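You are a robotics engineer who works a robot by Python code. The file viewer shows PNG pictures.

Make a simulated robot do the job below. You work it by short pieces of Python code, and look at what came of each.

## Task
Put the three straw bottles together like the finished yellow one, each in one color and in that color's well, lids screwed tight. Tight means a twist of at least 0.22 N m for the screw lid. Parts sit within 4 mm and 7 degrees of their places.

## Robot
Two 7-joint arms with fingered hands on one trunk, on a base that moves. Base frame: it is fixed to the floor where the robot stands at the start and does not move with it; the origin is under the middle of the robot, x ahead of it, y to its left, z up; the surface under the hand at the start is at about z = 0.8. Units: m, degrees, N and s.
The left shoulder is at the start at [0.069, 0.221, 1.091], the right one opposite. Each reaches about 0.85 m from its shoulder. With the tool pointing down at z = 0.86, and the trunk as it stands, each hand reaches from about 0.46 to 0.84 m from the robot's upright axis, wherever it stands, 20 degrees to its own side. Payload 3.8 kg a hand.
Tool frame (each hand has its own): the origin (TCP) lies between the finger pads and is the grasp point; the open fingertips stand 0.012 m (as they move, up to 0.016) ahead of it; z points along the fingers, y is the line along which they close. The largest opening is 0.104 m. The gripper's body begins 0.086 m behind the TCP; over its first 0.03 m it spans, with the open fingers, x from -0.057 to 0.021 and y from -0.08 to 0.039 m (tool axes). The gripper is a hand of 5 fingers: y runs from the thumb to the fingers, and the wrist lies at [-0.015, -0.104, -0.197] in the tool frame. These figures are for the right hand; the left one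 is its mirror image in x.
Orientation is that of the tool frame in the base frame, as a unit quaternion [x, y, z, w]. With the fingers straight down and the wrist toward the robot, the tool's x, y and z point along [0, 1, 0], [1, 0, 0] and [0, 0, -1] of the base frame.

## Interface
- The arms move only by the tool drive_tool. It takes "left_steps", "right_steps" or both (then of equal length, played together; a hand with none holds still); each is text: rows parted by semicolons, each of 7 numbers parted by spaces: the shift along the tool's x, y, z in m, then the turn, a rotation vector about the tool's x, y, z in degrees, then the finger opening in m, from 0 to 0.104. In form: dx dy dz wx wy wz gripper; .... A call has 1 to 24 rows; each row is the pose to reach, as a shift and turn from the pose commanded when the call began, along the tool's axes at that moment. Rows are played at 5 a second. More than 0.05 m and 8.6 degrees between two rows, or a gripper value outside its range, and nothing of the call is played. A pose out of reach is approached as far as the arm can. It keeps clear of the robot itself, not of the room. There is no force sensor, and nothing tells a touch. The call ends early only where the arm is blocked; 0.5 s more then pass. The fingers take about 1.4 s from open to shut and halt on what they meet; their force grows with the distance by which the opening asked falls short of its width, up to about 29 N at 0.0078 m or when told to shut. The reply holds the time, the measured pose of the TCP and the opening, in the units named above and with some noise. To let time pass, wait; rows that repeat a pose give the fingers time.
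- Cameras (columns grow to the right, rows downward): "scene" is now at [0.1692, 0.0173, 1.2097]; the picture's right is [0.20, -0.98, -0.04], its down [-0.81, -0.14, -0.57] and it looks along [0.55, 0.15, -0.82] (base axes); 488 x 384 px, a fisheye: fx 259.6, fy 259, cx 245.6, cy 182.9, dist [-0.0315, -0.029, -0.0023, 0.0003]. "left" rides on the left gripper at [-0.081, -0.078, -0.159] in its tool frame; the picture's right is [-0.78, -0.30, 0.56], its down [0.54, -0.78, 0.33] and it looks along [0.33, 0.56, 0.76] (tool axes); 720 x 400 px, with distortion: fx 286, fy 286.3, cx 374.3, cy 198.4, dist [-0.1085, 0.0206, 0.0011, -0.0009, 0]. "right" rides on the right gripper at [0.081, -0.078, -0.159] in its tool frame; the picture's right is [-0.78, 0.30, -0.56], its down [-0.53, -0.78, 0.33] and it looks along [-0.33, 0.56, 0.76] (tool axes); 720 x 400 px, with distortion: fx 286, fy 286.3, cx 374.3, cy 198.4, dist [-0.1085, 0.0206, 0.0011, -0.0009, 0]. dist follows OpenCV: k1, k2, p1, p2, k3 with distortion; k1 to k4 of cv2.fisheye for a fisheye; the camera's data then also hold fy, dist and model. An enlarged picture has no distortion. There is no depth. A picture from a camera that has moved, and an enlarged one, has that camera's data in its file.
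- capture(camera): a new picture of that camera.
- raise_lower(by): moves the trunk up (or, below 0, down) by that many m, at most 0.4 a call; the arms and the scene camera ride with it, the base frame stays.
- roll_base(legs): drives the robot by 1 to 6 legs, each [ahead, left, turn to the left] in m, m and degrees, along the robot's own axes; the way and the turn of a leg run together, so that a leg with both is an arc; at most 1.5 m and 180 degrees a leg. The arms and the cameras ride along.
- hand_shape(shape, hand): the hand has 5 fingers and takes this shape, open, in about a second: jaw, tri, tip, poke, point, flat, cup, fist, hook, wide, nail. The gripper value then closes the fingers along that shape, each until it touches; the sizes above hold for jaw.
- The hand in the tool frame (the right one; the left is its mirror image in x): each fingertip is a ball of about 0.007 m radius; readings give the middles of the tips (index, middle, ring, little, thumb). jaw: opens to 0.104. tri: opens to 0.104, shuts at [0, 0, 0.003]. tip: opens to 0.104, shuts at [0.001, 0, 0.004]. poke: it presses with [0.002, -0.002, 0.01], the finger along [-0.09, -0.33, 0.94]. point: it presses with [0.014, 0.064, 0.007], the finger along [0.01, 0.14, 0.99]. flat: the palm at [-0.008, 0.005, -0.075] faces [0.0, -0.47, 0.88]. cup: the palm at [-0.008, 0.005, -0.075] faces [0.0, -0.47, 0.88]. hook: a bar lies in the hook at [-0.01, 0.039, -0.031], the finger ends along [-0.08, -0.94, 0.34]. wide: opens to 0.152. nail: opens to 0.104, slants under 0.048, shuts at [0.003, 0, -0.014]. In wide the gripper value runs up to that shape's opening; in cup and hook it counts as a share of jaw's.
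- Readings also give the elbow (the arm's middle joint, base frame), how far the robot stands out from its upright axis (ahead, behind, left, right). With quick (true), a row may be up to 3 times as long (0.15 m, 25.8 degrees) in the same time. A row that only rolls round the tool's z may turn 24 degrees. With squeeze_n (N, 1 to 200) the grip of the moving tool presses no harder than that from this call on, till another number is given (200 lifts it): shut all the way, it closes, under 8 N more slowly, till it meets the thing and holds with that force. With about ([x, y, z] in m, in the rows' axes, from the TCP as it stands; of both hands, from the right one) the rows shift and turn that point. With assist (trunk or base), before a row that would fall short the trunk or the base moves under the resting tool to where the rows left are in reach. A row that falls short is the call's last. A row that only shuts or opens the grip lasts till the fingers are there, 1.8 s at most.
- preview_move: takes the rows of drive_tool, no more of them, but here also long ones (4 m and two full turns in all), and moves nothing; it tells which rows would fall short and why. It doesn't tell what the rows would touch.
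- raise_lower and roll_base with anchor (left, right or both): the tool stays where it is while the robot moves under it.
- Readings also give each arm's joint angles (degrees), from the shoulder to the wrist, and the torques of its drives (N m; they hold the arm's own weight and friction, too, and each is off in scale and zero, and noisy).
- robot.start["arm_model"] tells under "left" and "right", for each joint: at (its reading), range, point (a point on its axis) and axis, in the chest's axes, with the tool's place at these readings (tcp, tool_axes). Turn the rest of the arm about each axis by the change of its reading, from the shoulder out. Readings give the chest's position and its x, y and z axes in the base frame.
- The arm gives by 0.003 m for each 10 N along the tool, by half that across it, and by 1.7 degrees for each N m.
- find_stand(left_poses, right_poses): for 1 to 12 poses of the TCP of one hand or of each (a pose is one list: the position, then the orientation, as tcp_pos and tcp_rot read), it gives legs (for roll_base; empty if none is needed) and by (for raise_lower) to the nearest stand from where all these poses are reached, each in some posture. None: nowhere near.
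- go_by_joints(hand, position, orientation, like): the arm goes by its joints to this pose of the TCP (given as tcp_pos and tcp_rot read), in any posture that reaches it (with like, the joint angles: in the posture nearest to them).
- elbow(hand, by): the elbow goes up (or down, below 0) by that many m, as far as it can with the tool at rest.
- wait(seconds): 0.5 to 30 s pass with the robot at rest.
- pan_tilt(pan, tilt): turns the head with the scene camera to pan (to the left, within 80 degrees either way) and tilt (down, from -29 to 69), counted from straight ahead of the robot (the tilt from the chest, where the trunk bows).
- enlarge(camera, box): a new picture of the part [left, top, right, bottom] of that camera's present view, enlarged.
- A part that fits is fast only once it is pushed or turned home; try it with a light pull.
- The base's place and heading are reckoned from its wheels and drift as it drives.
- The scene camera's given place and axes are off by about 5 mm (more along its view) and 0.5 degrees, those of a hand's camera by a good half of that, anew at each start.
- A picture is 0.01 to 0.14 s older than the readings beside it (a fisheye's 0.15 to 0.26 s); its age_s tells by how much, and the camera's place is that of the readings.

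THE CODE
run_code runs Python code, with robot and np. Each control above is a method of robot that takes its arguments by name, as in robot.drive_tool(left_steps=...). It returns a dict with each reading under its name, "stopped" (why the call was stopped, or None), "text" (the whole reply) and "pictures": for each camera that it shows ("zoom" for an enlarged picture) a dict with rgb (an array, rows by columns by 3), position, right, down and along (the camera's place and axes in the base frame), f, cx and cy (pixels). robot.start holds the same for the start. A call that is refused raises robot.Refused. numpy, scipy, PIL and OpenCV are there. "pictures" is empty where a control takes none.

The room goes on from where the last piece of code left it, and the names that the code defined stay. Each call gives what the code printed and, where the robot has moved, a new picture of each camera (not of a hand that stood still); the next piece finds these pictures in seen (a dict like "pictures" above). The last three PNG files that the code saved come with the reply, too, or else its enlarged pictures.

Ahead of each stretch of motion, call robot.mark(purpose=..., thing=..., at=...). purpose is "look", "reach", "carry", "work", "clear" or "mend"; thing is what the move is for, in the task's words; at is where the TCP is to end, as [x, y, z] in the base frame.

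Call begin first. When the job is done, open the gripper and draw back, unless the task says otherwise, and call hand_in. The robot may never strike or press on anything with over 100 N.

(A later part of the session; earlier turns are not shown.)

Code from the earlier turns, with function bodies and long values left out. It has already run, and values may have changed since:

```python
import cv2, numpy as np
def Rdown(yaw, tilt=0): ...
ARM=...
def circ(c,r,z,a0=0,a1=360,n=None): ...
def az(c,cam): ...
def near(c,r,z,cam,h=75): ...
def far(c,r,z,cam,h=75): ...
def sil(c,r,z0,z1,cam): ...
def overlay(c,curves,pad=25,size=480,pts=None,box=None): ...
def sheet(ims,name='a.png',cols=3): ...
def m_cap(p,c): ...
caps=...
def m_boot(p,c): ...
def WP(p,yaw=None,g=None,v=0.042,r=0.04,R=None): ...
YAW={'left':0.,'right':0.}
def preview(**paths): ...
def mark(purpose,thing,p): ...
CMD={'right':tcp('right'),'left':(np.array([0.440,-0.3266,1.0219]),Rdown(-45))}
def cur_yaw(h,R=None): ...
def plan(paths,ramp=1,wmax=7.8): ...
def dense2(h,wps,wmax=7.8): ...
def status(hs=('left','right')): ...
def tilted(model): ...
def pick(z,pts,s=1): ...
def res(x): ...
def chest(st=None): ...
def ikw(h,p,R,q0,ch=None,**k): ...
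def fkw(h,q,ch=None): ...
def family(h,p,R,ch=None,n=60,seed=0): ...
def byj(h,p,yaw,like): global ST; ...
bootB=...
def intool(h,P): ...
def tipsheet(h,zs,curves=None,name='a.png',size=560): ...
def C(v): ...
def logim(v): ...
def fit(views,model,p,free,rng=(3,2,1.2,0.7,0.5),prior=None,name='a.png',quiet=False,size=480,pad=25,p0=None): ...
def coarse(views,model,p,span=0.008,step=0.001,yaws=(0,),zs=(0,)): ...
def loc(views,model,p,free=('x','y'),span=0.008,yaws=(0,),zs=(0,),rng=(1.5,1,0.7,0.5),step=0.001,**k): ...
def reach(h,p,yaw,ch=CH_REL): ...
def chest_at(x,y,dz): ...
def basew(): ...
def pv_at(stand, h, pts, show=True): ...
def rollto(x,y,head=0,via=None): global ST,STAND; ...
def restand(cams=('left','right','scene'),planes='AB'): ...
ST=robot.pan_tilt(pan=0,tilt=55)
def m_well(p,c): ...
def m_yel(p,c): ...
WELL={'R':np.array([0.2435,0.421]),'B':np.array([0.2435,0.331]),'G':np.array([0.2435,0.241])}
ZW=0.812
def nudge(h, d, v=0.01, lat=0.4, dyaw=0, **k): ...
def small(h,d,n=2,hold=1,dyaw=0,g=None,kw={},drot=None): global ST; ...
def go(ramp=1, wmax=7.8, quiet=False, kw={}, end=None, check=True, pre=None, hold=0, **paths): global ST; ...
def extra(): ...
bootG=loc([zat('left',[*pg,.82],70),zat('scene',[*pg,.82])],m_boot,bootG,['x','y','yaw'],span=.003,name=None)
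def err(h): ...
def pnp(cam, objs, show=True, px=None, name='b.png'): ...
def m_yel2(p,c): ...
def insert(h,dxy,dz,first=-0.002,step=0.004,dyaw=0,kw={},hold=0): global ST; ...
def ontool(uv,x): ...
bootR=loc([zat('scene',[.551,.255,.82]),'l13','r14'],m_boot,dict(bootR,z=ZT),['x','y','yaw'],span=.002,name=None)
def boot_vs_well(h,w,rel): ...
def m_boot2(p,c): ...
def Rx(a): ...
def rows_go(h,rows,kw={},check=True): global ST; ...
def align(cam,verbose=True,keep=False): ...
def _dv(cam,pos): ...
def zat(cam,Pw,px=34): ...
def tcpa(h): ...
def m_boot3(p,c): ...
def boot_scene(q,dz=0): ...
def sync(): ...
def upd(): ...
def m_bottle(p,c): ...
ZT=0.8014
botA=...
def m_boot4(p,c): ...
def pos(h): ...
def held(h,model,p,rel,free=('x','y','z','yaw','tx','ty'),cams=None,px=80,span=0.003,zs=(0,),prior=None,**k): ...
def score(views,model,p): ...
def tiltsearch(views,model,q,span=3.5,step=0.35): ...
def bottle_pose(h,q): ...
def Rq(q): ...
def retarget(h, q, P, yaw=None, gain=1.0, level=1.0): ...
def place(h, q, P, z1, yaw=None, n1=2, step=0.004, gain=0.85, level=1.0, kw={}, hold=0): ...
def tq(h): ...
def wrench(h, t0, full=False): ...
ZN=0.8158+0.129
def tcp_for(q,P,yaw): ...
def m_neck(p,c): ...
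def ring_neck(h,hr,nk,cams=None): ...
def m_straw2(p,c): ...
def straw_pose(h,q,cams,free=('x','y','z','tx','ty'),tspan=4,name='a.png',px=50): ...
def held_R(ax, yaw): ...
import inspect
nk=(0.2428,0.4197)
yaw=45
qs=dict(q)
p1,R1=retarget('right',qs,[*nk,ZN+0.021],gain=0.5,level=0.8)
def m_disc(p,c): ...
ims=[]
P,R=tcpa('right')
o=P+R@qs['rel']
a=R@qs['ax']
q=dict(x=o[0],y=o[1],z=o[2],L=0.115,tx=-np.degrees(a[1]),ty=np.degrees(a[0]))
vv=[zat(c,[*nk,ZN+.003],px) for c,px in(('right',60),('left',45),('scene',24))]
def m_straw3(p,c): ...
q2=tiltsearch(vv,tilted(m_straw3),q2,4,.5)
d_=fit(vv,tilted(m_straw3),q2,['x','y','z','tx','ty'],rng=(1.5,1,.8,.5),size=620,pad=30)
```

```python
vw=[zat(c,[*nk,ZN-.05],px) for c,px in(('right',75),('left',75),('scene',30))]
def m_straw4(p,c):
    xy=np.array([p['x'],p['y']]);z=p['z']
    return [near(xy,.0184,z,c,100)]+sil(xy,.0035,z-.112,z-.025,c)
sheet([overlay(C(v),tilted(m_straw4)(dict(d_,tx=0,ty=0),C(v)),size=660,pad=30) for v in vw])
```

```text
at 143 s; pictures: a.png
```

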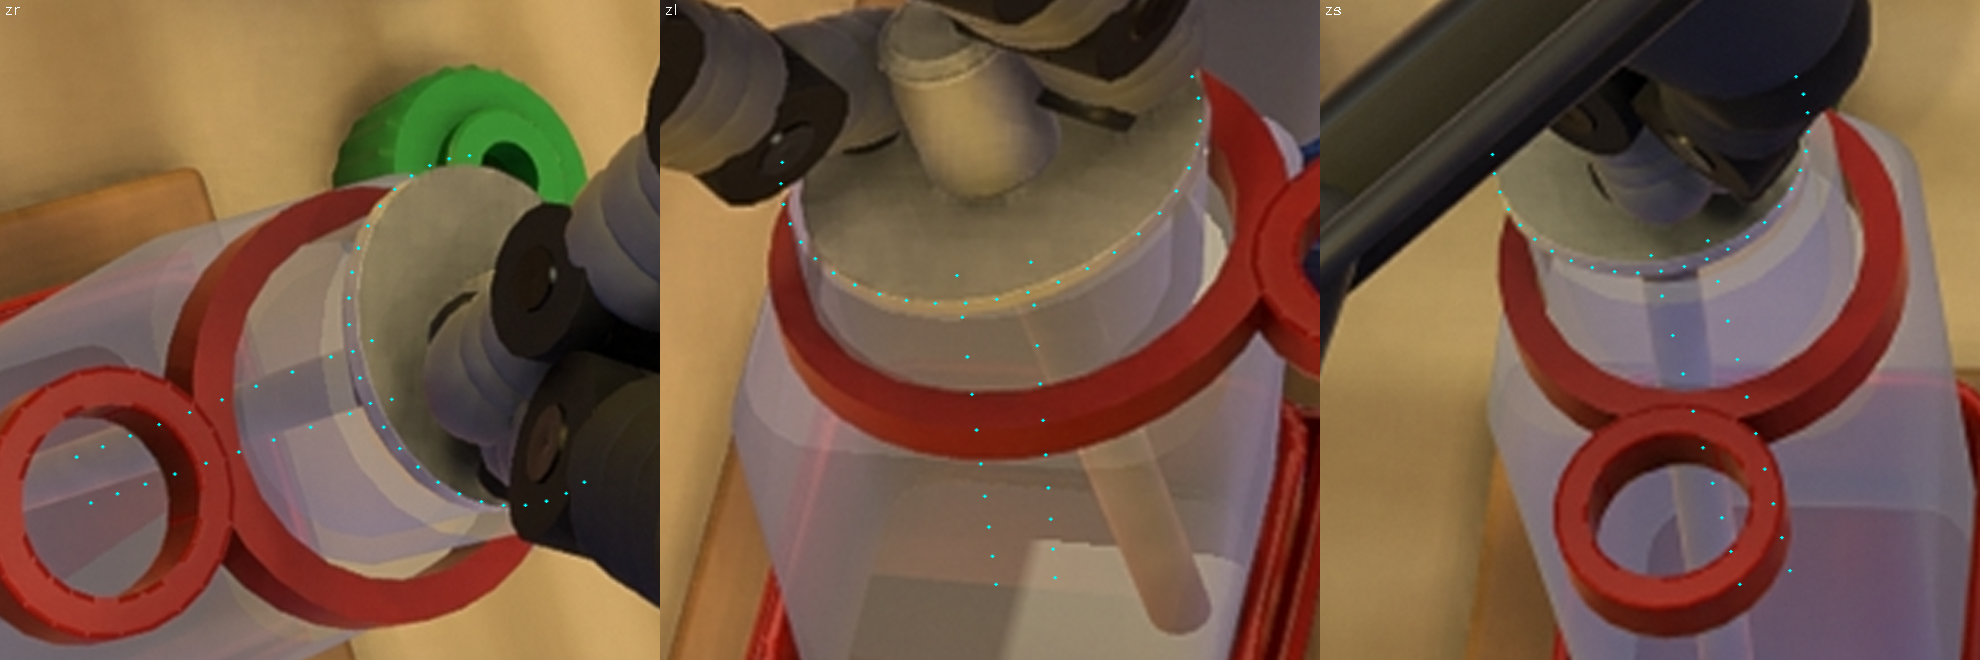

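```python
small('right',(0.0006,-0.0018,-0.002),n=1,hold=1)
p,R=CMD['right']
mark('clear','straw in the red bottle',p+[0,0,.05])
rows_go('right',[(p,R,0.036),(p+[0,0,.008],R,0.036),(p+[0,0,.025],R,0.036),(p+[0,0,.045],R,0.036)],kw=dict(squeeze_n=200))
for c in ('right','left','scene'):align(c,verbose=False)
vv=[zat(c,[*nk,ZN+.003],px) for c,px in(('right',60),('left',45),('scene',24))]
def m_seat(p,c):
    xy=np.array([p['x'],p['y']]);z=p['z']
    return [circ(xy,.0184,z,az(xy,c)+60,az(xy,c)+150),circ(xy,.0184,z,az(xy,c)-150,az(xy,c)-60),near(xy,.0184,z,c,80),far(xy,.0052,z+.022,c,60)]+sil(xy,.006,z+.003,z+.018,c)
sR=loc(vv,tilted(m_seat),dict(x=nk[0],y=nk[1]+.001,z=ZN+.0025,tx=0,ty=0),['x','y','z','tx','ty'],span=.003,step=.0005,size=620,pad=50)
```

```text
NOTE ['right turn: [350.0, -30.0]']
t 143.6 read [0.2391 0.4173 0.9628]
right p [0.2398 0.4184 0.9644] yaw 45.35 tilt [-0.33 -2.47] err mm [0.6 0.7 2.4] deg [-0.14 -0.01  0.31] w 0.0002 
   q [64.9, 26.4, -90.3, 112.4, -146.2, 62.0, -130.1] elb [0.128 0.006 1.183] tq [14.28, 0.09, 4.97, 1.69, -0.26, -0.45, 0.17]
  NOTE ['right turn: [320.0, -30.0]']
t 145.6 read [0.2379 0.418  1.0058]
right p [0.2373 0.4182 1.006 ] yaw 45.49 tilt [-0.35 -2.33] err mm [-2.   0.6 -1. ] deg [-0.17  0.12  0.45] w 0.0384 
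   q [68.7, 26.9, -87.5, 115.8, -141.0, 66.0, -130.5] elb [0.136 0.008 1.202] tq [15.62, 0.04, 5.81, 1.75, -0.34, -0.49, 0.16]
Traceback (most recent call last):
  File "code46", line 74, in loc
    return fit(views,model,coarse(views,model,p,span,step,yaws,zs),list(free),rng=rng,p0=p,**k)
  File "code46", line 41, in fit
    sol=least_squares(lambda y:res(x0+y*xs),np.zeros(len(free)),max_nfev=25,diff_step=None)
  File "code46", line 41, in <lambda>
    sol=least_squares(lambda y:res(x0+y*xs),np.zeros(len(free)),max_nfev=25,diff_step=None)
                               ~~~^^^^^^^^^
  File "code46", line 37, in res
    for (P,m),(e,n,w) in zip(_cur(model(q,c)),o): r.append(((proj(c,P)-e)*n).sum(1)*w)
                                                             ~~~~~~~~~^~
ValueError: operands could not be broadcast together with shapes (14,2) (15,2)
at 146 s; pictures: scene, right, 1552_zoom.png, 1554_zoom.png, 1556_zoom.png
```

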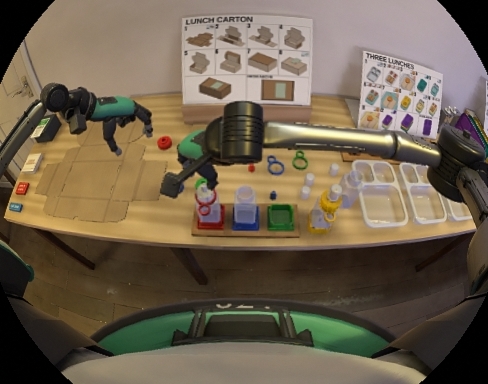

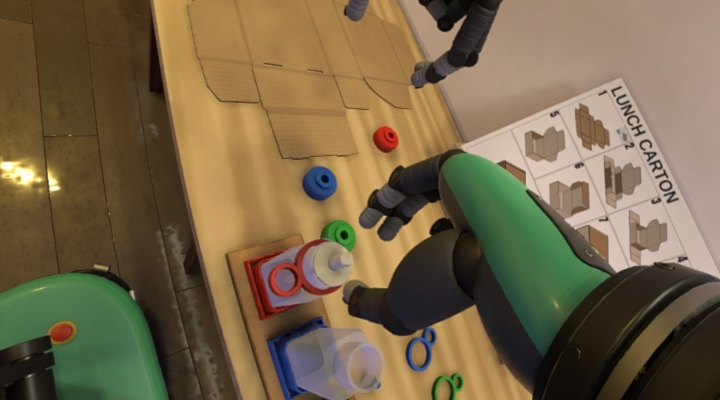

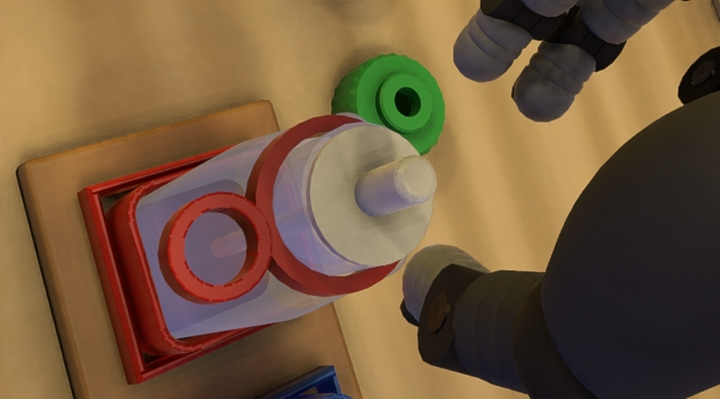

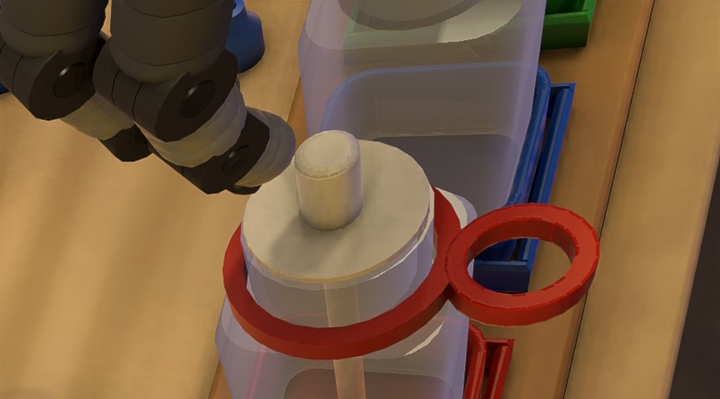

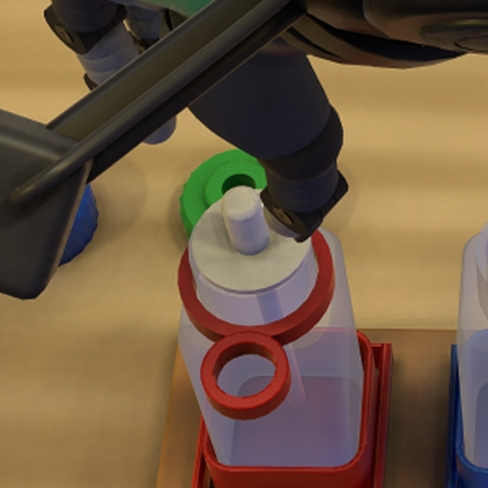

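```python
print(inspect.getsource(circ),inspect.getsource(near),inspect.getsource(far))
def m_seat(p,c):
    xy=np.array([p['x'],p['y']]);z=p['z'];a=az(xy,c);rd=p.get('rd',.0184)
    return [circ(xy,rd,z,a+75,a+140,n=12),circ(xy,rd,z,a-140,a-75,n=12),near(xy,rd,z,c,75),far(xy,.0052,z+.022,c,60)]+sil(xy,.006,z+.003,z+.018,c)
sR=loc(vv,tilted(m_seat),dict(x=nk[0],y=nk[1]+.001,z=ZN+.0025,tx=0,ty=0,rd=.0184),['x','y','z','tx','ty','rd'],span=.003,step=.0005,size=620,pad=50)
```

```text
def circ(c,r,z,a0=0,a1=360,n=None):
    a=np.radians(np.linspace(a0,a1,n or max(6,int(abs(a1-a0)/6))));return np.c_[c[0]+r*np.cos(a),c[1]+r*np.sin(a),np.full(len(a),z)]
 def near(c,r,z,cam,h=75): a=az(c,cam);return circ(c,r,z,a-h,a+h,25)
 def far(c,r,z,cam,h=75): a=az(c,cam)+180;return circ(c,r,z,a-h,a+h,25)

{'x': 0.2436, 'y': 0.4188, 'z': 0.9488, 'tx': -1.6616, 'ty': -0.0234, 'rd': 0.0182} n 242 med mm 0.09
at 146 s; pictures: a.png
```

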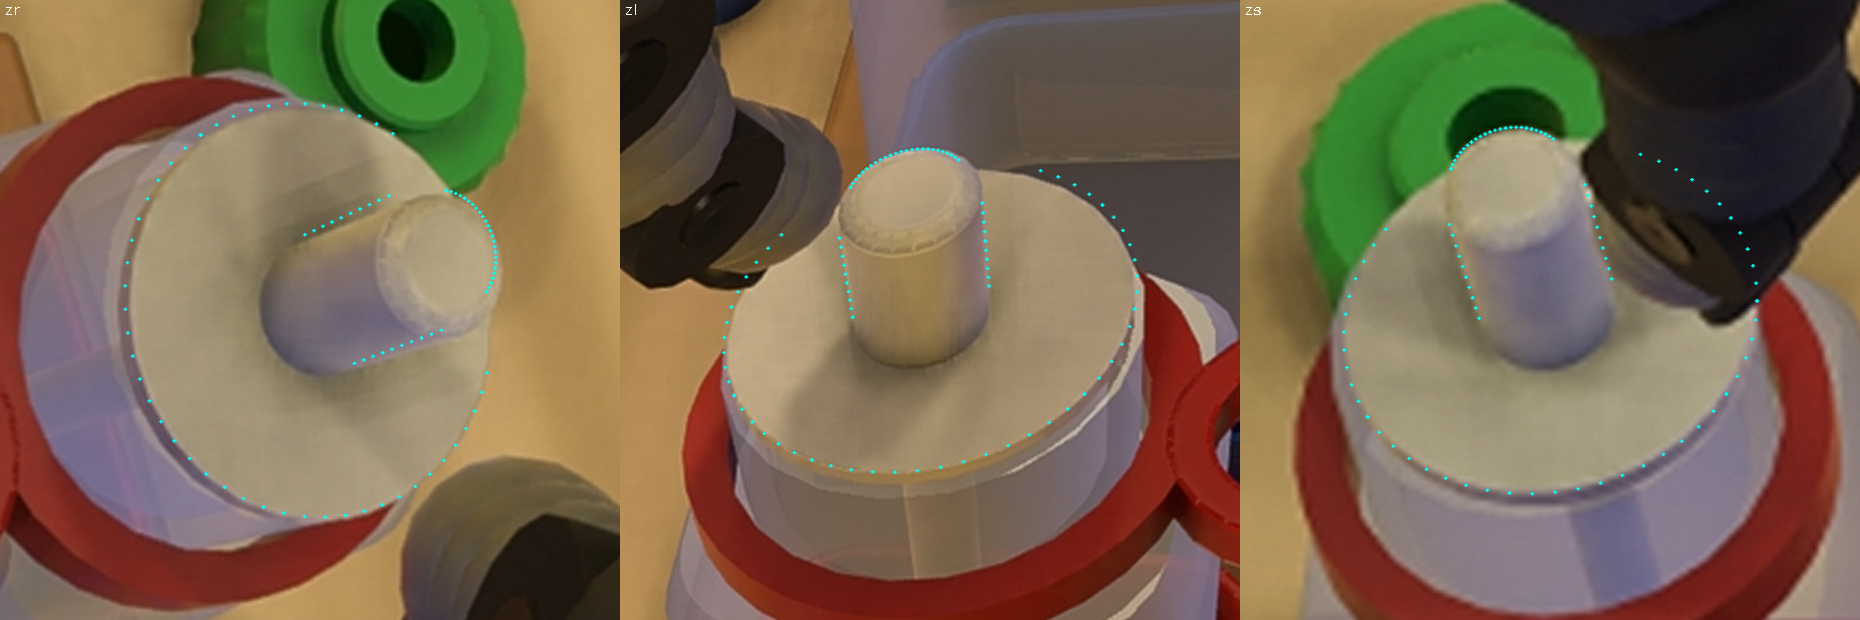

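```python
def m_neck2(p,c):
    xy=np.array([p['x'],p['y']]);z=p['z']
    return [near(xy,.0188,z,c,55)]+sil(xy,.0188,z-.012,z-.002,c)
n2=loc(vv,m_neck2,dict(x=nk[0],y=nk[1]+.0005,z=ZN),['x','y','z'],span=.002,step=.0005,size=620,pad=50,rng=(.8,.5))
```

```text
{'x': 0.2436, 'y': 0.4196, 'z': 0.9459} n 135 med mm 0.13
at 146 s; pictures: a.png
```

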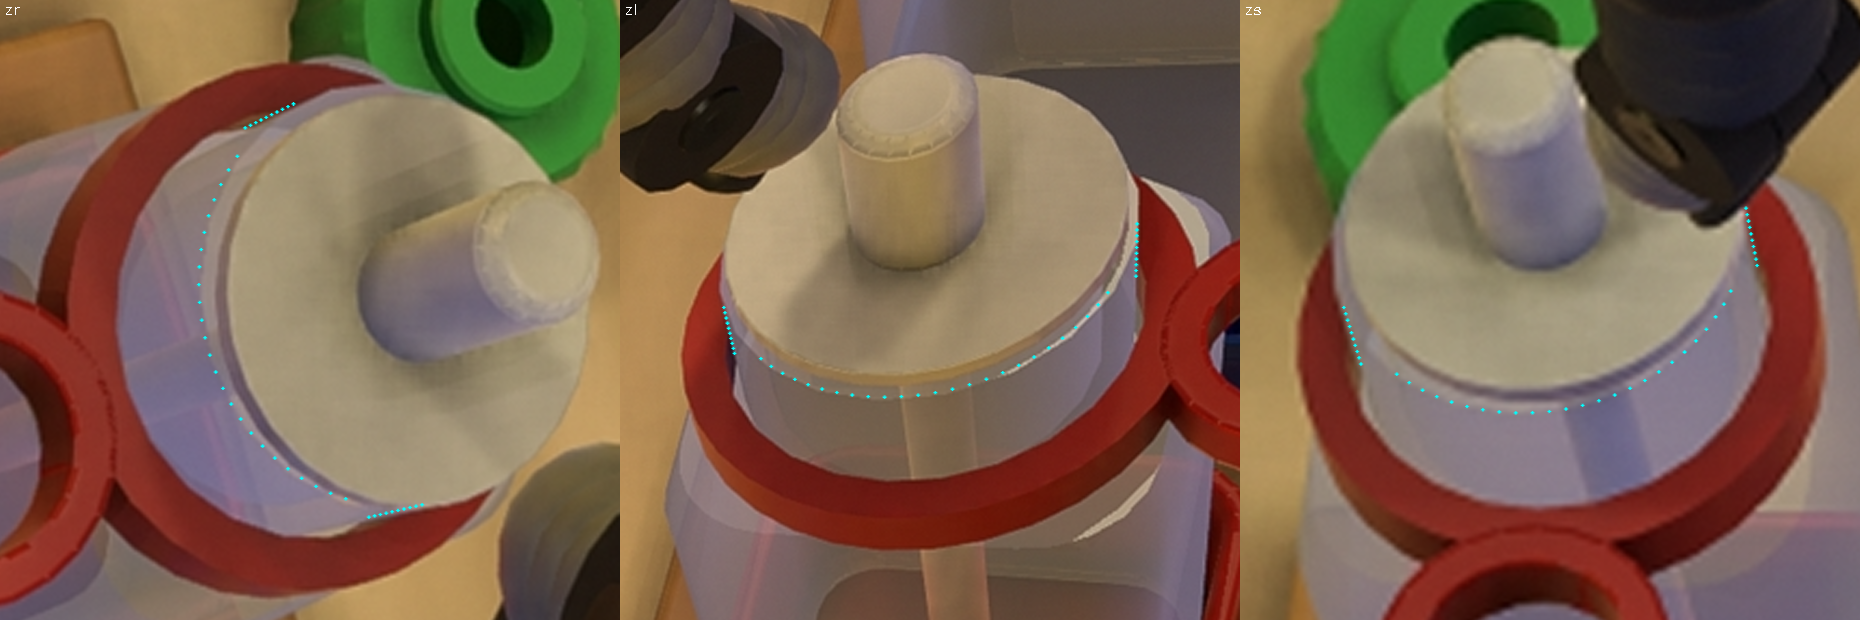

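```python
print(ARM['left']['lim'].T,ARM['right']['lim'].T)
def chain(h,pts,q0=None,n=8):
    q=np.array(ST[h+'_joint angles'] if q0 is None else q0,float);p0=CMD[h][0];y0=YAW[h]
    if q0 is not None:p0=np.array(pts[0][:3]);y0=pts[0][3]
    for x,y,z,yw in pts:
        p1=np.array([x,y,z])
        m=max(2,int(max(np.linalg.norm(p1-p0)/.04,abs(yw-y0)/10)));allok=True
        for t in np.arange(1,m+1)/m:
            q,ok=ikw(h,p0+(p1-p0)*t,Rdown(y0+(yw-y0)*t),q);allok&=bool(ok)
        print((x,y,z,yw),allok,np.round(q));p0,y0=p1,yw
    return q
chain('left',[(0.418,0.243,1.0,-40),(0.418,0.243,0.813,-40),(0.418,0.243,1.0,-100),(0.2435,0.331,1.0,-241),(0.2435,0.331,0.933,-241),(0.2435,0.331,1.0,-241),(0.44,0.167,1.0,-65),(0.44,0.167,0.813,-65),(0.44,0.167,1.0,-120),(0.2435,0.241,1.0,-240),(0.2435,0.241,.933,-240)])
t=preview(left=[WP([0.42,0.45,1.1],-45),WP([0.418,0.243,1.0],-40),WP([0.418,0.243,.813],-40,r=0),WP([0.418,0.243,1.0],-100),WP([0.2435,0.331,1.0],-241),WP([0.2435,0.331,.933],-241)])
```

```text
[[ -66.  -23. -147.    2. -164. -115. -172.]
 [ 170.  147.  147.  144.  164.  115.  172.]] [[ -66.  -23. -147.    2. -164. -115. -172.]
 [ 170.  147.  147.  144.  164.  115.  172.]]
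(0.418, 0.243, 1.0, -40) True [ 59.   7. -61.  71.  43. -63.  12.]
(0.418, 0.243, 0.813, -40) True [ 50.  -5. -65.  39.  44. -36.  -1.]
(0.418, 0.243, 1.0, -100) False [ 77. -16. -54.  11.  85. -77. -83.]
(0.2435, 0.331, 1.0, -241) False [  88.    0. -105.   75.   99. -111. -167.]
(0.2435, 0.331, 0.933, -241) False [  79.   -1. -105.   69.   90. -108. -169.]
(0.2435, 0.331, 1.0, -241) True [  87.    1. -104.   75.   98. -112. -167.]
(0.44, 0.167, 1.0, -65) False [ 81. -14. -94.  26. 107. -48. -34.]
(0.44, 0.167, 0.813, -65) False [ 61. -11. -94.  29.  97. -30. -39.]
(0.44, 0.167, 1.0, -120) False [ 79. -20. -74.   5. 106. -81. -97.]
(0.2435, 0.241, 1.0, -240) False [  86.  -18. -106.   53.  101. -112. -169.]
(0.2435, 0.241, 0.933, -240) False [  76.  -18. -104.   50.   90. -109. -169.]
left 42 rows
left hand would fall short: row 9, 10, 14, 15, 16, 17, 18, 19, 20, 23 (row 9: the arm would meet the other arm; short by 0.034 m and 3.0 degrees; the last pose is in reach with the trunk moved by -0.05 m; with assist the robot looks for a place from which the rows are in reach)
left fingertips at the last pose, as now bent (base frame): [[0.234, 0.375, 0.928], [0.219, 0.367, 0.928], [0.226, 0.32, 0.988], [0.217, 0.313, 0.994], [0.263, 0.304, 0.929]]
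at 146 s; pictures: scene
```

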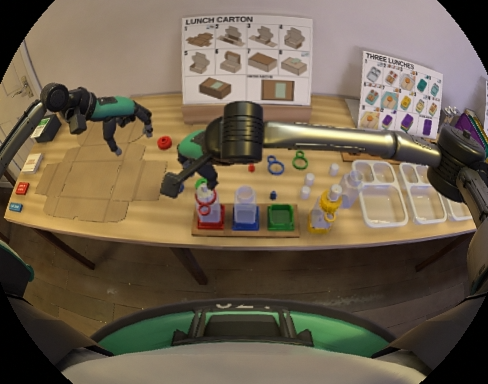

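```python
tgt=np.array([0.3054,0.0546,1.10])
for yw in (0,20,45):
    print('yaw',yw)
    for q_ in family('right',tgt,Rdown(yw),n=80):
        if q_[5]<0: print(np.round(q_), np.round(fkw('right',q_)[2][3],3))
q_now=np.array(ST['right_joint angles']);print(q_now)
```

```text
yaw 0
[  24.  -11.   18.  128.   -7. -110.  -22.] [0.017 0.156 1.05 ]
[  20.    2.   13.  128.    6. -111.   -9.] [0.003 0.089 1.039]
[  17.   24.    6.  128.   24. -105.   12.] [-0.017 -0.013  1.057]
[ 16.  43.  -1. 128.  38. -96.  27.] [-0.032 -0.093  1.107]
[ 22.  67. -15. 128.  51. -81.  42.] [-0.044 -0.159  1.202]
[ 141.   78. -144.  128.   63.  -57.   58.] [-0.044 -0.175  1.349]
[ 42.  79. -40. 128.  57. -71.  49.] [-0.046 -0.176  1.263]
[ 116.   82. -118.  128.   61.  -62.   55.] [-0.045 -0.178  1.322]
[-63.  98.  62. 128.  61. -62.  55.] [-0.045 -0.178  1.322]
[-21. 116.  13. 128.  67. -45.  65.] [-0.037 -0.153  1.418]
[-16. 134.   2. 128.  69. -30.  76.] [-0.025 -0.102  1.49 ]
yaw 20
[  21.    9.   16.  124.   26. -111.  -19.] [0.006 0.053 1.045]
[ 16.  35.   7. 124.  46. -97.   0.] [-0.028 -0.063  1.082]
[ 15.  61.  -4. 123.  62. -78.  14.] [-0.052 -0.149  1.174]
[ 29.  79. -25. 123.  71. -63.  21.] [-0.059 -0.178  1.259]
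[ 141.   82. -144.  124.   77.  -49.   26.] [-0.058 -0.18   1.334]
[ 100.   85. -101.  123.   75.  -54.   25.] [-0.059 -0.182  1.308]
[-63.  95.  62. 124.  76. -52.  25.] [-0.058 -0.182  1.316]
[-16. 115.   6. 123.  86. -33.  30.] [-0.048 -0.156  1.419]
[-15. 134.  -3. 124.  98. -16.  29.] [-0.031 -0.105  1.49 ]
[-16. 144.  -6. 123. 118.  -7.  14.] [-0.019 -0.067  1.52 ]
yaw 45
[ 140.  -16.  144.  115.  -90.  -64. -126.] [0.085 0.173 1.504]
[  23.   19.   15.  115.   48. -112.  -33.] [0.013 0.004 1.063]
[ 19.  41.   5. 115.  66. -95. -22.] [-0.02  -0.086  1.106]
[ 23.  71. -15. 115.  86. -69. -15.] [-0.047 -0.166  1.22 ]
[ 134.   81. -137.  115.  104.  -47.  -17.] [-0.05  -0.178  1.334]
[ 69.  83. -68. 114.  97. -55. -16.] [-0.051 -0.18   1.292]
[-59.  98.  57. 115. 102. -50. -17.] [-0.05  -0.179  1.322]
[-24. 109.  16. 115. 115. -38. -22.] [-0.044 -0.167  1.384]
[-19. 132.  -2. 115. 157. -23. -52.] [-0.021 -0.111  1.477]
[  68.7   26.9  -87.5  115.8 -141.    66.  -130.5]
at 146 s; pictures: none, as the robot has not moved
```

```python
box=np.array([[x,y,z] for x in(-.058,.024) for y in(-.04,.045) for z in(-.129,.011)]+[[.10,-.09,-.14],[.10,-.06,-.18]])
def simj(h,q0,q1,n=12):
    for t in np.linspace(0,1,n):
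        p,R,pts=fkw(h,q0+(q1-q0)*t);B=p+box@R.T*1
        print('%.2f'%t,np.round(p,3),'zdir',np.round(R[:,2],2),'minz %.3f maxx %.3f maxy %.3f'%(B[:,2].min(),B[:,0].max(),B[:,1].max()),'elb',np.round(pts[3],2))
q0,ok=ikw('right',[0.27,0.33,1.09],Rdown(40),q_now);print(q0,ok)
for like in ([19,41,5,115,66,-95,-22],[35,60,-30,115,80,-75,-15],[45,45,-35,115,60,-80,-15]):
    q1,ok=ikw('right',tgt,Rdown(45),np.array(like,float));print(np.round(q1),ok)
    simj('right',q0,q1,9)
```

```text
[  76.2653   42.2931  -78.2873  122.4847 -122.7718   69.0129 -137.0328] True
[ 19.  41.   5. 115.  66. -95. -22.] True
0.00 [0.27 0.33 1.09] zdir [ 0.  0. -1.] minz 1.079 maxx 0.342 maxy 0.377 elb [ 0.11 -0.06  1.25]
0.12 [0.213 0.421 1.174] zdir [-0.4   0.59 -0.71] minz 1.125 maxx 0.324 maxy 0.467 elb [ 0.11 -0.06  1.23]
0.25 [0.213 0.441 1.317] zdir [-0.51  0.86  0.02] minz 1.251 maxx 0.321 maxy 0.474 elb [ 0.1  -0.07  1.21]
0.38 [0.284 0.374 1.439] zdir [-0.2   0.67  0.72] minz 1.296 maxx 0.358 maxy 0.434 elb [ 0.08 -0.07  1.18]
0.50 [0.387 0.251 1.469] zdir [0.35 0.15 0.92] minz 1.307 maxx 0.434 maxy 0.324 elb [ 0.07 -0.07  1.16]
0.62 [0.464 0.131 1.397] zdir [ 0.78 -0.34  0.53] minz 1.229 maxx 0.504 maxy 0.236 elb [ 0.05 -0.07  1.15]
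0.75 [0.474 0.06  1.268] zdir [ 0.84 -0.51 -0.19] minz 1.194 maxx 0.515 maxy 0.166 elb [ 0.03 -0.08  1.13]
0.88 [0.413 0.044 1.154] zdir [ 0.52 -0.32 -0.79] minz 1.127 maxx 0.480 maxy 0.134 elb [ 0.01 -0.08  1.12]
1.00 [0.305 0.055 1.1  ] zdir [ 0.  0. -1.] minz 1.089 maxx 0.378 maxy 0.103 elb [-0.02 -0.09  1.11]
[ 26.  73. -19. 114.  88. -66. -15.] True
0.00 [0.27 0.33 1.09] zdir [ 0.  0. -1.] minz 1.079 maxx 0.342 maxy 0.377 elb [ 0.11 -0.06  1.25]
0.12 [0.215 0.388 1.141] zdir [-0.44  0.53 -0.73] minz 1.088 maxx 0.327 maxy 0.434 elb [ 0.1  -0.08  1.23]
0.25 [0.22  0.405 1.246] zdir [-0.51  0.86 -0.07] minz 1.174 maxx 0.329 maxy 0.441 elb [ 0.08 -0.1   1.22]
0.38 [0.291 0.359 1.34 ] zdir [-0.13  0.82  0.56] minz 1.208 maxx 0.358 maxy 0.407 elb [ 0.05 -0.11  1.21]
0.50 [0.388 0.263 1.368] zdir [0.47 0.44 0.77] minz 1.237 maxx 0.427 maxy 0.331 elb [ 0.03 -0.13  1.21]
0.62 [0.456 0.154 1.318] zdir [ 0.9  -0.03  0.44] minz 1.179 maxx 0.485 maxy 0.223 elb [ 0.01 -0.14  1.21]
0.75 [0.462 0.074 1.222] zdir [ 0.93 -0.3  -0.21] minz 1.159 maxx 0.498 maxy 0.157 elb [-0.01 -0.15  1.21]
0.88 [0.404 0.044 1.135] zdir [ 0.56 -0.26 -0.78] minz 1.108 maxx 0.471 maxy 0.127 elb [-0.03 -0.16  1.22]
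1.00 [0.305 0.055 1.1  ] zdir [-0.  0. -1.] minz 1.089 maxx 0.378 maxy 0.103 elb [-0.05 -0.17  1.23]
[ 22.  68. -12. 115.  85. -71. -15.] True
0.00 [0.27 0.33 1.09] zdir [ 0.  0. -1.] minz 1.079 maxx 0.342 maxy 0.377 elb [ 0.11 -0.06  1.25]
0.12 [0.215 0.394 1.146] zdir [-0.43  0.54 -0.72] minz 1.094 maxx 0.327 maxy 0.439 elb [ 0.1  -0.08  1.23]
0.25 [0.221 0.411 1.257] zdir [-0.5   0.86 -0.05] minz 1.187 maxx 0.329 maxy 0.446 elb [ 0.08 -0.09  1.22]
0.38 [0.293 0.361 1.355] zdir [-0.13  0.79  0.6 ] minz 1.220 maxx 0.356 maxy 0.411 elb [ 0.06 -0.11  1.2 ]
0.50 [0.391 0.259 1.383] zdir [0.46 0.39 0.8 ] minz 1.250 maxx 0.432 maxy 0.329 elb [ 0.04 -0.12  1.2 ]
0.62 [0.46  0.148 1.328] zdir [ 0.89 -0.08  0.45] minz 1.184 maxx 0.490 maxy 0.224 elb [ 0.01 -0.13  1.19]
0.75 [0.465 0.07  1.228] zdir [ 0.92 -0.34 -0.21] minz 1.162 maxx 0.502 maxy 0.157 elb [-0.01 -0.14  1.2 ]
0.88 [0.405 0.043 1.137] zdir [ 0.56 -0.27 -0.79] minz 1.109 maxx 0.472 maxy 0.127 elb [-0.03 -0.15  1.2 ]
1.00 [0.305 0.055 1.1  ] zdir [ 0.  0. -1.] minz 1.089 maxx 0.378 maxy 0.103 elb [-0.05 -0.16  1.21]
at 146 s; pictures: none, as the robot has not moved
```

```python
mark('reach','bottle for the green boot',[0.3054,0.0546,ZT+.117])
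go(right=[WP([0.245,0.40,1.06],44,g=0.062,r=.03),WP([0.275,0.33,1.09],40,g=0.062)])
byj('right',[0.3054,0.0546,1.06],45,[25,60,-12,115,80,-75,-15])
```

```text
NOTE ['right turn: [340.0, -20.0]']
t 147.2 5 rows
right p [0.2725 0.3308 1.0899] yaw 40.35 tilt [ 0.24 -0.17] err mm [-2.5  0.8 -0.1] deg [ 0.24 -0.17  0.35] w 0.0598 
   q [75.2, 42.3, -76.8, 122.1, -122.7, 69.1, -138.4] elb [ 0.111 -0.067  1.242] tq [15.77, 0.48, 5.63, -0.4, -0.39, -0.53, 0.2]
151.9 None
right p [0.306  0.0537 1.0603] yaw 45.11 tilt [-0.23  0.14] err mm [ 0.6 -0.9  0.3] deg [-0.23  0.14  0.11] w 0.0598 
   q [15.4, 64.6, -9.8, 113.8, 80.3, -69.5, -18.0] elb [-0.053 -0.156  1.184] tq [11.93, 8.75, 5.14, 1.73, 0.24, 0.58, 0.16]
at 152 s; pictures: scene, right
```

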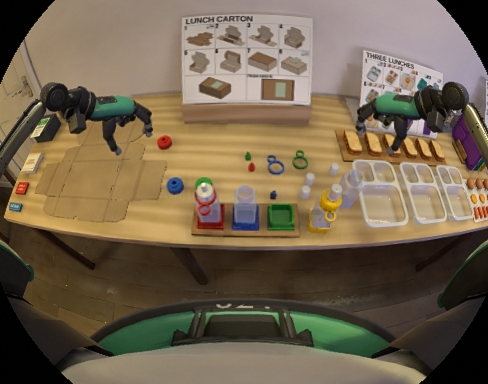

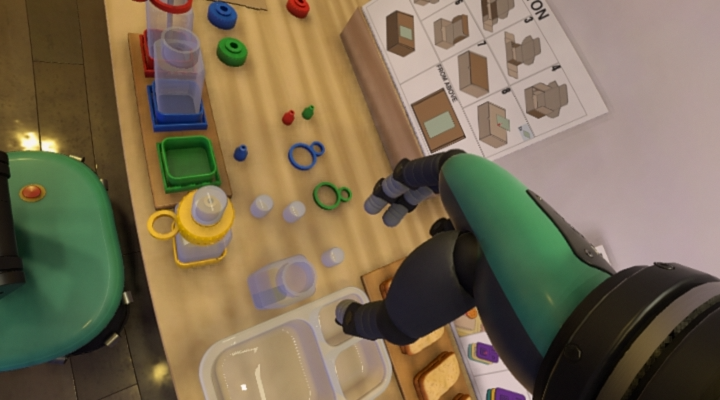

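```python
for c in ('right','left','scene'):align(c)
vv=[zat('right',[0.3054,0.0546,.87],45),zat('scene',[0.3054,0.0546,.87],24)]
botA=loc(vv,m_bottle,botA,['x','y','yaw'],span=.004,step=.0005,yaws=(-3,-1.5,0,1.5,3),size=620,name=None)
ims=list(botA['_ims'])
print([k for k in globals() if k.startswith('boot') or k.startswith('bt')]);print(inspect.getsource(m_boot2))
print(caps)
sheet(ims)
```

```text
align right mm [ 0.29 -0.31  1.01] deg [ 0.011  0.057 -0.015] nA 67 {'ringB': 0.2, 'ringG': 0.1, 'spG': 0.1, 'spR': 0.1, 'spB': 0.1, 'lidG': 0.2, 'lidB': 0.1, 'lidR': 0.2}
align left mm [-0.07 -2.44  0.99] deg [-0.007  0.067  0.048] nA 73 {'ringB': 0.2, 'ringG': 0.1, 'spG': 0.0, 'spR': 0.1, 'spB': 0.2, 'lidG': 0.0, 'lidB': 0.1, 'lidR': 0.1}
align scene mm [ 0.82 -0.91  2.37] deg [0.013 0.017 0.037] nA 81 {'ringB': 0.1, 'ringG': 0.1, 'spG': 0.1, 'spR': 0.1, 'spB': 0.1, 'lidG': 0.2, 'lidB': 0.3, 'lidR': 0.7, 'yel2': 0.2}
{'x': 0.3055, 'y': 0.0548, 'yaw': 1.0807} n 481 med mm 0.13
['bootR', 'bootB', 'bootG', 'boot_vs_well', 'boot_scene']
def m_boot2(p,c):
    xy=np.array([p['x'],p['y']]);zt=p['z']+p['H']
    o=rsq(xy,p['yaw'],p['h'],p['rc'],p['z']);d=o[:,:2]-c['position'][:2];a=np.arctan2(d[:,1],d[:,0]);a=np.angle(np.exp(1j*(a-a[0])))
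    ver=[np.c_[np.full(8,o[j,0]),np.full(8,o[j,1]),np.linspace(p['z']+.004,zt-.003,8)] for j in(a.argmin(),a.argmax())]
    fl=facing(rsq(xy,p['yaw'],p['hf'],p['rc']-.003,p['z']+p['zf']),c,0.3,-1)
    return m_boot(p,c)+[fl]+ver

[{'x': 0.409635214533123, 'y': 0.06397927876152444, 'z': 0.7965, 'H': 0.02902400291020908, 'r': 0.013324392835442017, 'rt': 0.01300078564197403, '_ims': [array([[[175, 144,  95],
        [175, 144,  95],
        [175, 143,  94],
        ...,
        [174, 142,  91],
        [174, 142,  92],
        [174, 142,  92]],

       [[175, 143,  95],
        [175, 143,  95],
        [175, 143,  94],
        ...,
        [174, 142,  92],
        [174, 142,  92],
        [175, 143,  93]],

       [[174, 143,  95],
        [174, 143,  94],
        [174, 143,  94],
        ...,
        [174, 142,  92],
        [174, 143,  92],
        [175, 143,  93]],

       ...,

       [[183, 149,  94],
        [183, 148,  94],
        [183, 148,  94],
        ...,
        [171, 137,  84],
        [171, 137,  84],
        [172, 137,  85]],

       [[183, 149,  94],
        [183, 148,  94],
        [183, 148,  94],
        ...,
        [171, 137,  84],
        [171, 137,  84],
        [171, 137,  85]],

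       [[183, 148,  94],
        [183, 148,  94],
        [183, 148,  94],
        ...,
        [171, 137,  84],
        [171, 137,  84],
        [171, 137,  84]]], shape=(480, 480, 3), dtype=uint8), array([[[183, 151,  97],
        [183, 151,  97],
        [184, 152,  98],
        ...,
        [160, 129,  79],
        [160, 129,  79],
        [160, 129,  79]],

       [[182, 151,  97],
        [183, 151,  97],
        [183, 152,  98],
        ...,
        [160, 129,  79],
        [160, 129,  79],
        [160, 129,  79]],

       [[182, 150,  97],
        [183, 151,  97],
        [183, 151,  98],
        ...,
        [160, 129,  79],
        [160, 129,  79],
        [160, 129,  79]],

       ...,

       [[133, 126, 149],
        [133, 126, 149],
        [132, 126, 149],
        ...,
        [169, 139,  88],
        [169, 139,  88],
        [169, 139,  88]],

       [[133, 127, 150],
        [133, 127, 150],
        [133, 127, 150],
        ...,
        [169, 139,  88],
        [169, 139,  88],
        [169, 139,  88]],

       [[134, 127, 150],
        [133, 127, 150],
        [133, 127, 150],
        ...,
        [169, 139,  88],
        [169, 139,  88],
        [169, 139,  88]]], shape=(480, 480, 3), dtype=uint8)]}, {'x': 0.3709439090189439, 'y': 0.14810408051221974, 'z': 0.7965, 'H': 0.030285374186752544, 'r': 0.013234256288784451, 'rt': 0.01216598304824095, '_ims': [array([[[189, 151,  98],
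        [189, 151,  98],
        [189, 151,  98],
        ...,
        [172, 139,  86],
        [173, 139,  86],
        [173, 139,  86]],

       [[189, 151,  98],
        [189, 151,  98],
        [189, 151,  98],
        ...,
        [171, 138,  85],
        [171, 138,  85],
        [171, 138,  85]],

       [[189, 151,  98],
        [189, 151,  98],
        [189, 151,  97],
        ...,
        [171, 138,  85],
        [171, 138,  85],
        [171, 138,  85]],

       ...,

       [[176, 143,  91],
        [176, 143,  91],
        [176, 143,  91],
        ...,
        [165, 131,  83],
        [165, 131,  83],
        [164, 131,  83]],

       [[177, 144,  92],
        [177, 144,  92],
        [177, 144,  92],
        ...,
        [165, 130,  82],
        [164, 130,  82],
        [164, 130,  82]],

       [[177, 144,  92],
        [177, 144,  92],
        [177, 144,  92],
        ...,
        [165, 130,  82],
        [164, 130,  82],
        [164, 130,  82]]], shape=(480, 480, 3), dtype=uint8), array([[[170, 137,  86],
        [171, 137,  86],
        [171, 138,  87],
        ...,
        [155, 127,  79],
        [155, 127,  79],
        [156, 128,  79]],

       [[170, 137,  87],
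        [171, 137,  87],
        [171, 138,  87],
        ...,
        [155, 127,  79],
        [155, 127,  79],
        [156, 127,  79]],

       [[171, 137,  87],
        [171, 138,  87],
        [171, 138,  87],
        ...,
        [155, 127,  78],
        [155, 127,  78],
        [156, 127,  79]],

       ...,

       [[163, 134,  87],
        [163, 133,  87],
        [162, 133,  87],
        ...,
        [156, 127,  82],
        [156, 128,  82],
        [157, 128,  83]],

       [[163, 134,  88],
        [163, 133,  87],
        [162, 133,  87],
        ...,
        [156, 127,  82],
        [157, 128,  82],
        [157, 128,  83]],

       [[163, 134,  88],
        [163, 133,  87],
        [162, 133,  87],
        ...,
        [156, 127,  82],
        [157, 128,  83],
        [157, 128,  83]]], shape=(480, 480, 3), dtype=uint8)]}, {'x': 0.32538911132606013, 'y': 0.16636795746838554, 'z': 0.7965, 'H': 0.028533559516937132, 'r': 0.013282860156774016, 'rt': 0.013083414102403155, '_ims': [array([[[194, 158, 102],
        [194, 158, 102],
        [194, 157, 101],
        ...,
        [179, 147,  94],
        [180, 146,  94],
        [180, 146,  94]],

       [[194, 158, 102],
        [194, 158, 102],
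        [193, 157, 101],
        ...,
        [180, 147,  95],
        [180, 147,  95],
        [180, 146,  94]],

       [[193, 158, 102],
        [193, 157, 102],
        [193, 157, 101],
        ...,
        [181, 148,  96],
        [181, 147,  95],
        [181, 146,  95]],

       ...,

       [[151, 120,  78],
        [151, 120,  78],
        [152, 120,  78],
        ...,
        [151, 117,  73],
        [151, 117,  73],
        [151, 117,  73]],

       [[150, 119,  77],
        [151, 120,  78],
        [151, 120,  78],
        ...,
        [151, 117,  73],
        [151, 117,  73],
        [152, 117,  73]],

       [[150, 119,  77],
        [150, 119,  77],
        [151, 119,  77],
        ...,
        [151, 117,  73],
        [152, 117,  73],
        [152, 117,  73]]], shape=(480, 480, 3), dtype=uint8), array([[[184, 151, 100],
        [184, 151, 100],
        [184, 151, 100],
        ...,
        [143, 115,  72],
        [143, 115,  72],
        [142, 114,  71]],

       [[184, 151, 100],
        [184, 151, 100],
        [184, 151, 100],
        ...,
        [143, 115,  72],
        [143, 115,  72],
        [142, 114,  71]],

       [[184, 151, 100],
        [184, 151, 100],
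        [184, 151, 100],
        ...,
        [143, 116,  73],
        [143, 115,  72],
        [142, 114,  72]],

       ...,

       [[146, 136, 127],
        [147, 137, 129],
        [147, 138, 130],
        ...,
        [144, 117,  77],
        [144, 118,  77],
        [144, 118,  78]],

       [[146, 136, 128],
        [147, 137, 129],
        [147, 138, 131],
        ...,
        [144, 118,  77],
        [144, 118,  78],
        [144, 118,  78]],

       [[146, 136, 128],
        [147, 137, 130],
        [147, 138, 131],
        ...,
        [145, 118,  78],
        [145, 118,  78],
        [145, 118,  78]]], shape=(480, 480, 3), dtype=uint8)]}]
at 152 s; pictures: a.png
```

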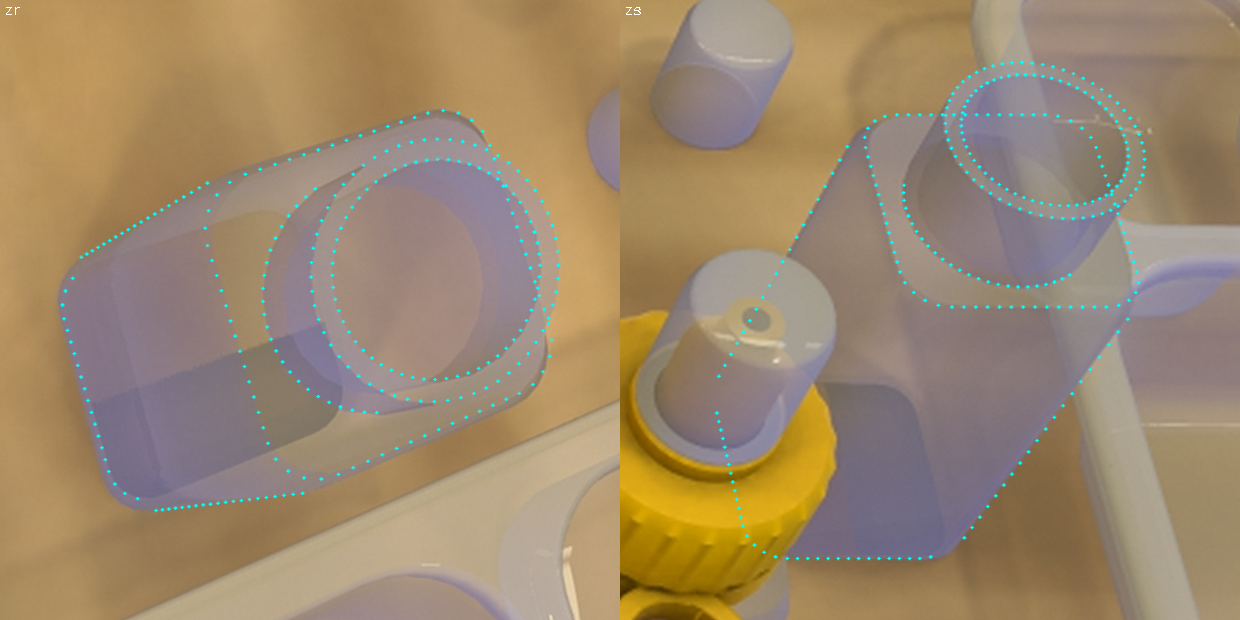

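```python
def pr(q): print({a:(round(float(b),4) if np.isscalar(b) else np.round(b,4)) for a,b in q.items() if a not in('_ims','Rrel')})
pr(bootG);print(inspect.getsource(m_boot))
ims=[];caps2=[]
for (x,y) in [(0.408,0.064),(0.369,0.148),(0.324,0.166)]:
    vv=[zat('right',[x,y,.815],34),zat('scene',[x,y,.815],24)]
    c_=loc(vv,m_cap,dict(x=x,y=y,z=ZT+.0004,H=.030,r=.0133,rt=.0125),['x','y','H','rt'],span=.004,step=.0005,name=None,size=400);caps2.append(c_);ims+=c_['_ims']
g0=dict(bootG,x=WELL['G'][0],y=WELL['G'][1],z=ZW,yaw=0) if not isinstance(WELL['G'],dict) else dict(bootG,x=WELL['G']['x'],y=WELL['G']['y'],z=ZW,yaw=0)
vv=[zat('right',[g0['x'],g0['y'],.83],45),zat('scene',[g0['x'],g0['y'],.83],24)]
bG=loc(vv,m_boot3,g0,['x','y','yaw'],span=.003,step=.0005,yaws=(-2,-1,0,1,2),name=None,size=400);ims+=bG['_ims']
sheet(ims,cols=4)
```

```text
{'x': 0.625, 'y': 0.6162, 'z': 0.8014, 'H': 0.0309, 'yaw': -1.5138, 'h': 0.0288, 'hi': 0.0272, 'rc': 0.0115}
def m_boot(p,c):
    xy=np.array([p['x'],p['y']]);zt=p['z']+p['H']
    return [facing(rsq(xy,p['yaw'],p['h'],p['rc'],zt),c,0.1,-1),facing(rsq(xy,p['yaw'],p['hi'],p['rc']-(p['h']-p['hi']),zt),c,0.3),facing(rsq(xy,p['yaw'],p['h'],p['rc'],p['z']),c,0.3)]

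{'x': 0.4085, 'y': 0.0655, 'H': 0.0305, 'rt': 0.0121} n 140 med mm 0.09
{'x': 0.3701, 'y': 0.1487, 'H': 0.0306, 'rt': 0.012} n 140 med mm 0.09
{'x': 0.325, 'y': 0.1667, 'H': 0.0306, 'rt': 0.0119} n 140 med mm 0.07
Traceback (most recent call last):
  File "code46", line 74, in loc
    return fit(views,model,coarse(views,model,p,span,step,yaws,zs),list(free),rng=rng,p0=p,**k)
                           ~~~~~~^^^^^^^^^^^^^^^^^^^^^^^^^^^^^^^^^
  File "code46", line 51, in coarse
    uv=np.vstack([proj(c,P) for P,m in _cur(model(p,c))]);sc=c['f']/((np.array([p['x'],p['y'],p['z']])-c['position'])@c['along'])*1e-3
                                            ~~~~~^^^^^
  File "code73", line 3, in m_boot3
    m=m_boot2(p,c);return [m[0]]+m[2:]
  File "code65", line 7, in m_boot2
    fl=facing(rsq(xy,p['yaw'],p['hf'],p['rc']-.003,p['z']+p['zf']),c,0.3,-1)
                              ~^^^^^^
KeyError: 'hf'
at 152 s; pictures: 1625_zoom.png, 1627_zoom.png, 1629_zoom.png
```

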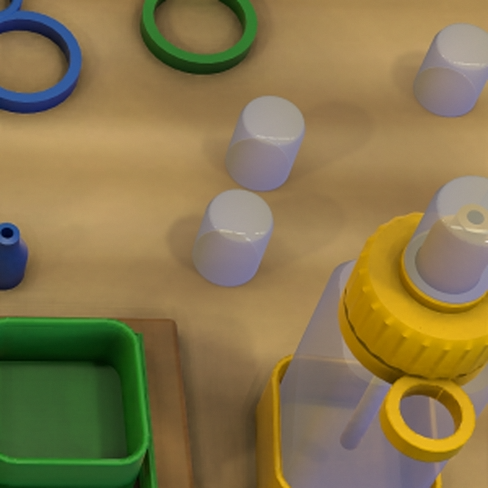

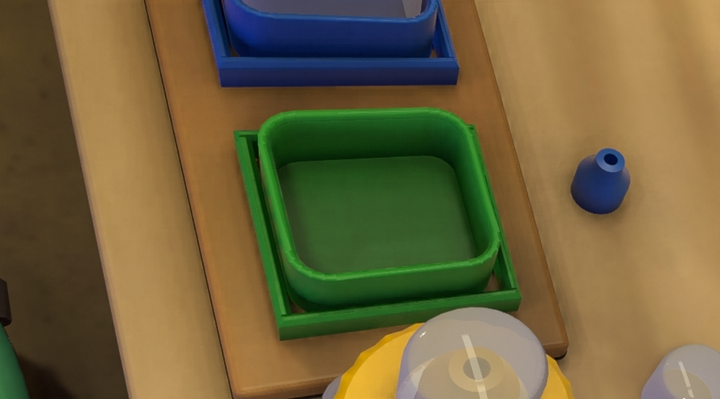

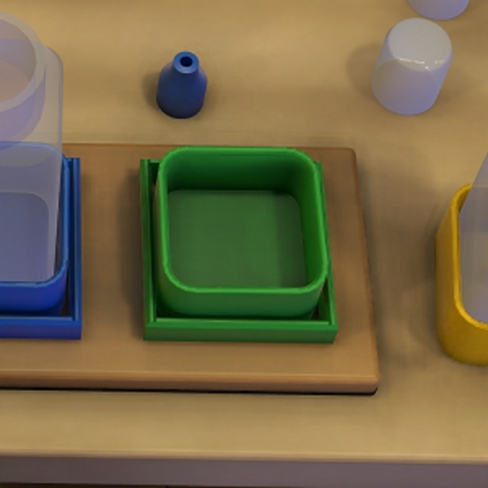

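```python
pr(bootB); pr(bootR)
def m_bootrim(p,c):
    xy=np.array([p['x'],p['y']]);zt=p['z']+p['H']
    return m_boot(p,c)[:2]
bG=loc(vv,m_bootrim,g0,['x','y','yaw'],span=.003,step=.0005,yaws=(-2,-1,0,1,2),name=None,size=400);ims+=bG['_ims']
sheet(ims,cols=4)
```

```text
{'x': 0.5314, 'y': -0.5509, 'z': 0.8017, 'H': 0.0309, 'yaw': 39.015, 'h': 0.0288, 'hi': 0.0272, 'rc': 0.0115}
{'x': 0.552, 'y': 0.2545, 'z': 0.8014, 'H': 0.0309, 'yaw': 47.9157, 'h': 0.0288, 'hi': 0.0272, 'rc': 0.0115}
{'x': 0.2441, 'y': 0.2402, 'yaw': 1.468} n 101 med mm 0.15
at 152 s; pictures: a.png
```

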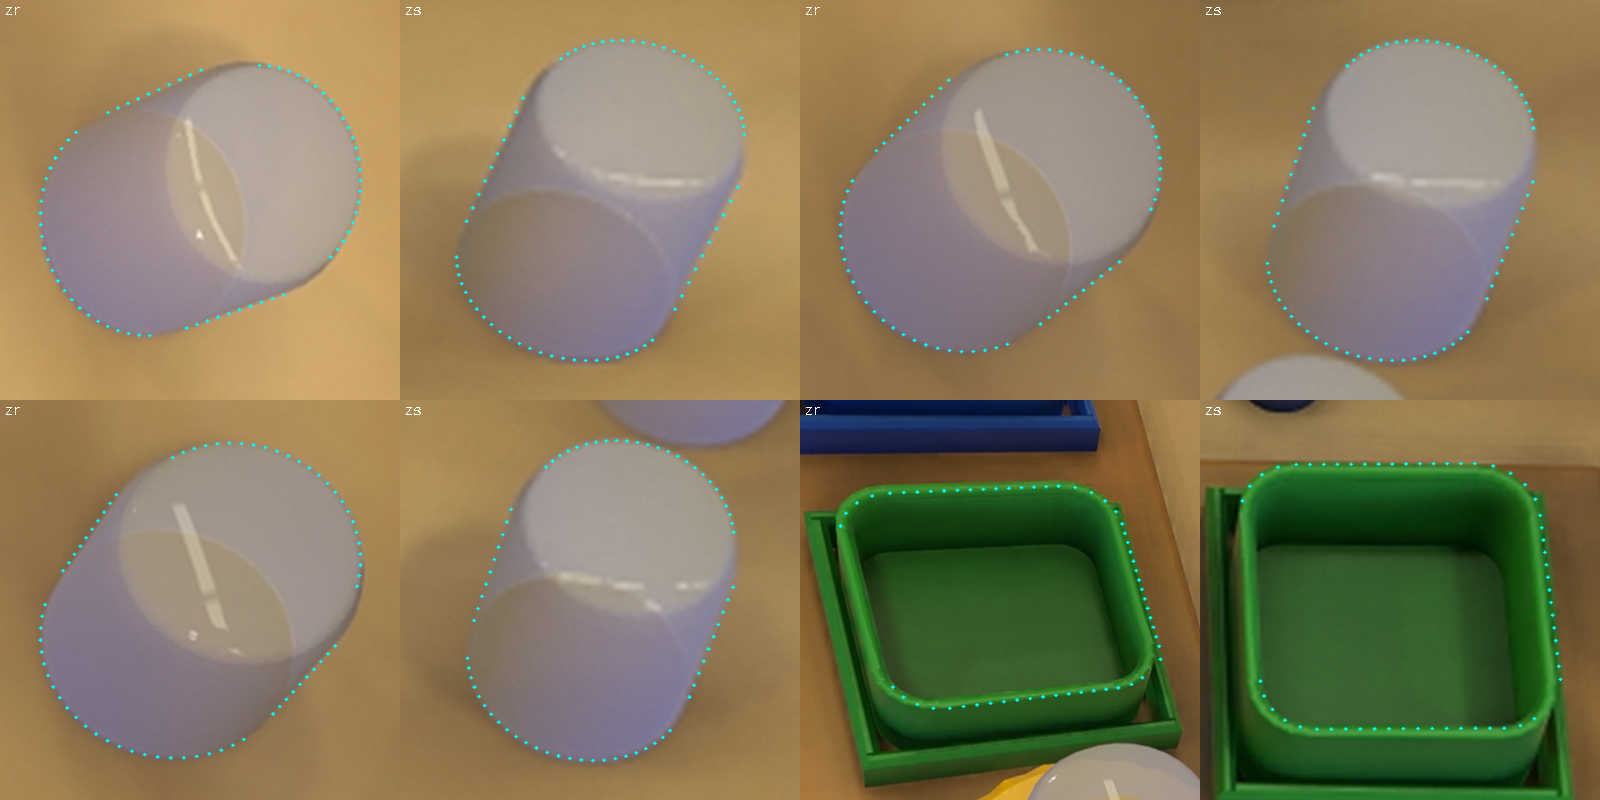

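```python
bG=fit(vv,m_bootrim,dict(bG,y=0.2412,z=ZW+.0005),['x','y','yaw','z'],rng=(.7,.5,.4),size=700)
```

```text
{'x': 0.2436, 'y': 0.2412, 'yaw': 1.0828, 'z': 0.813} n 103 med mm 0.10
at 152 s; pictures: a.png
```

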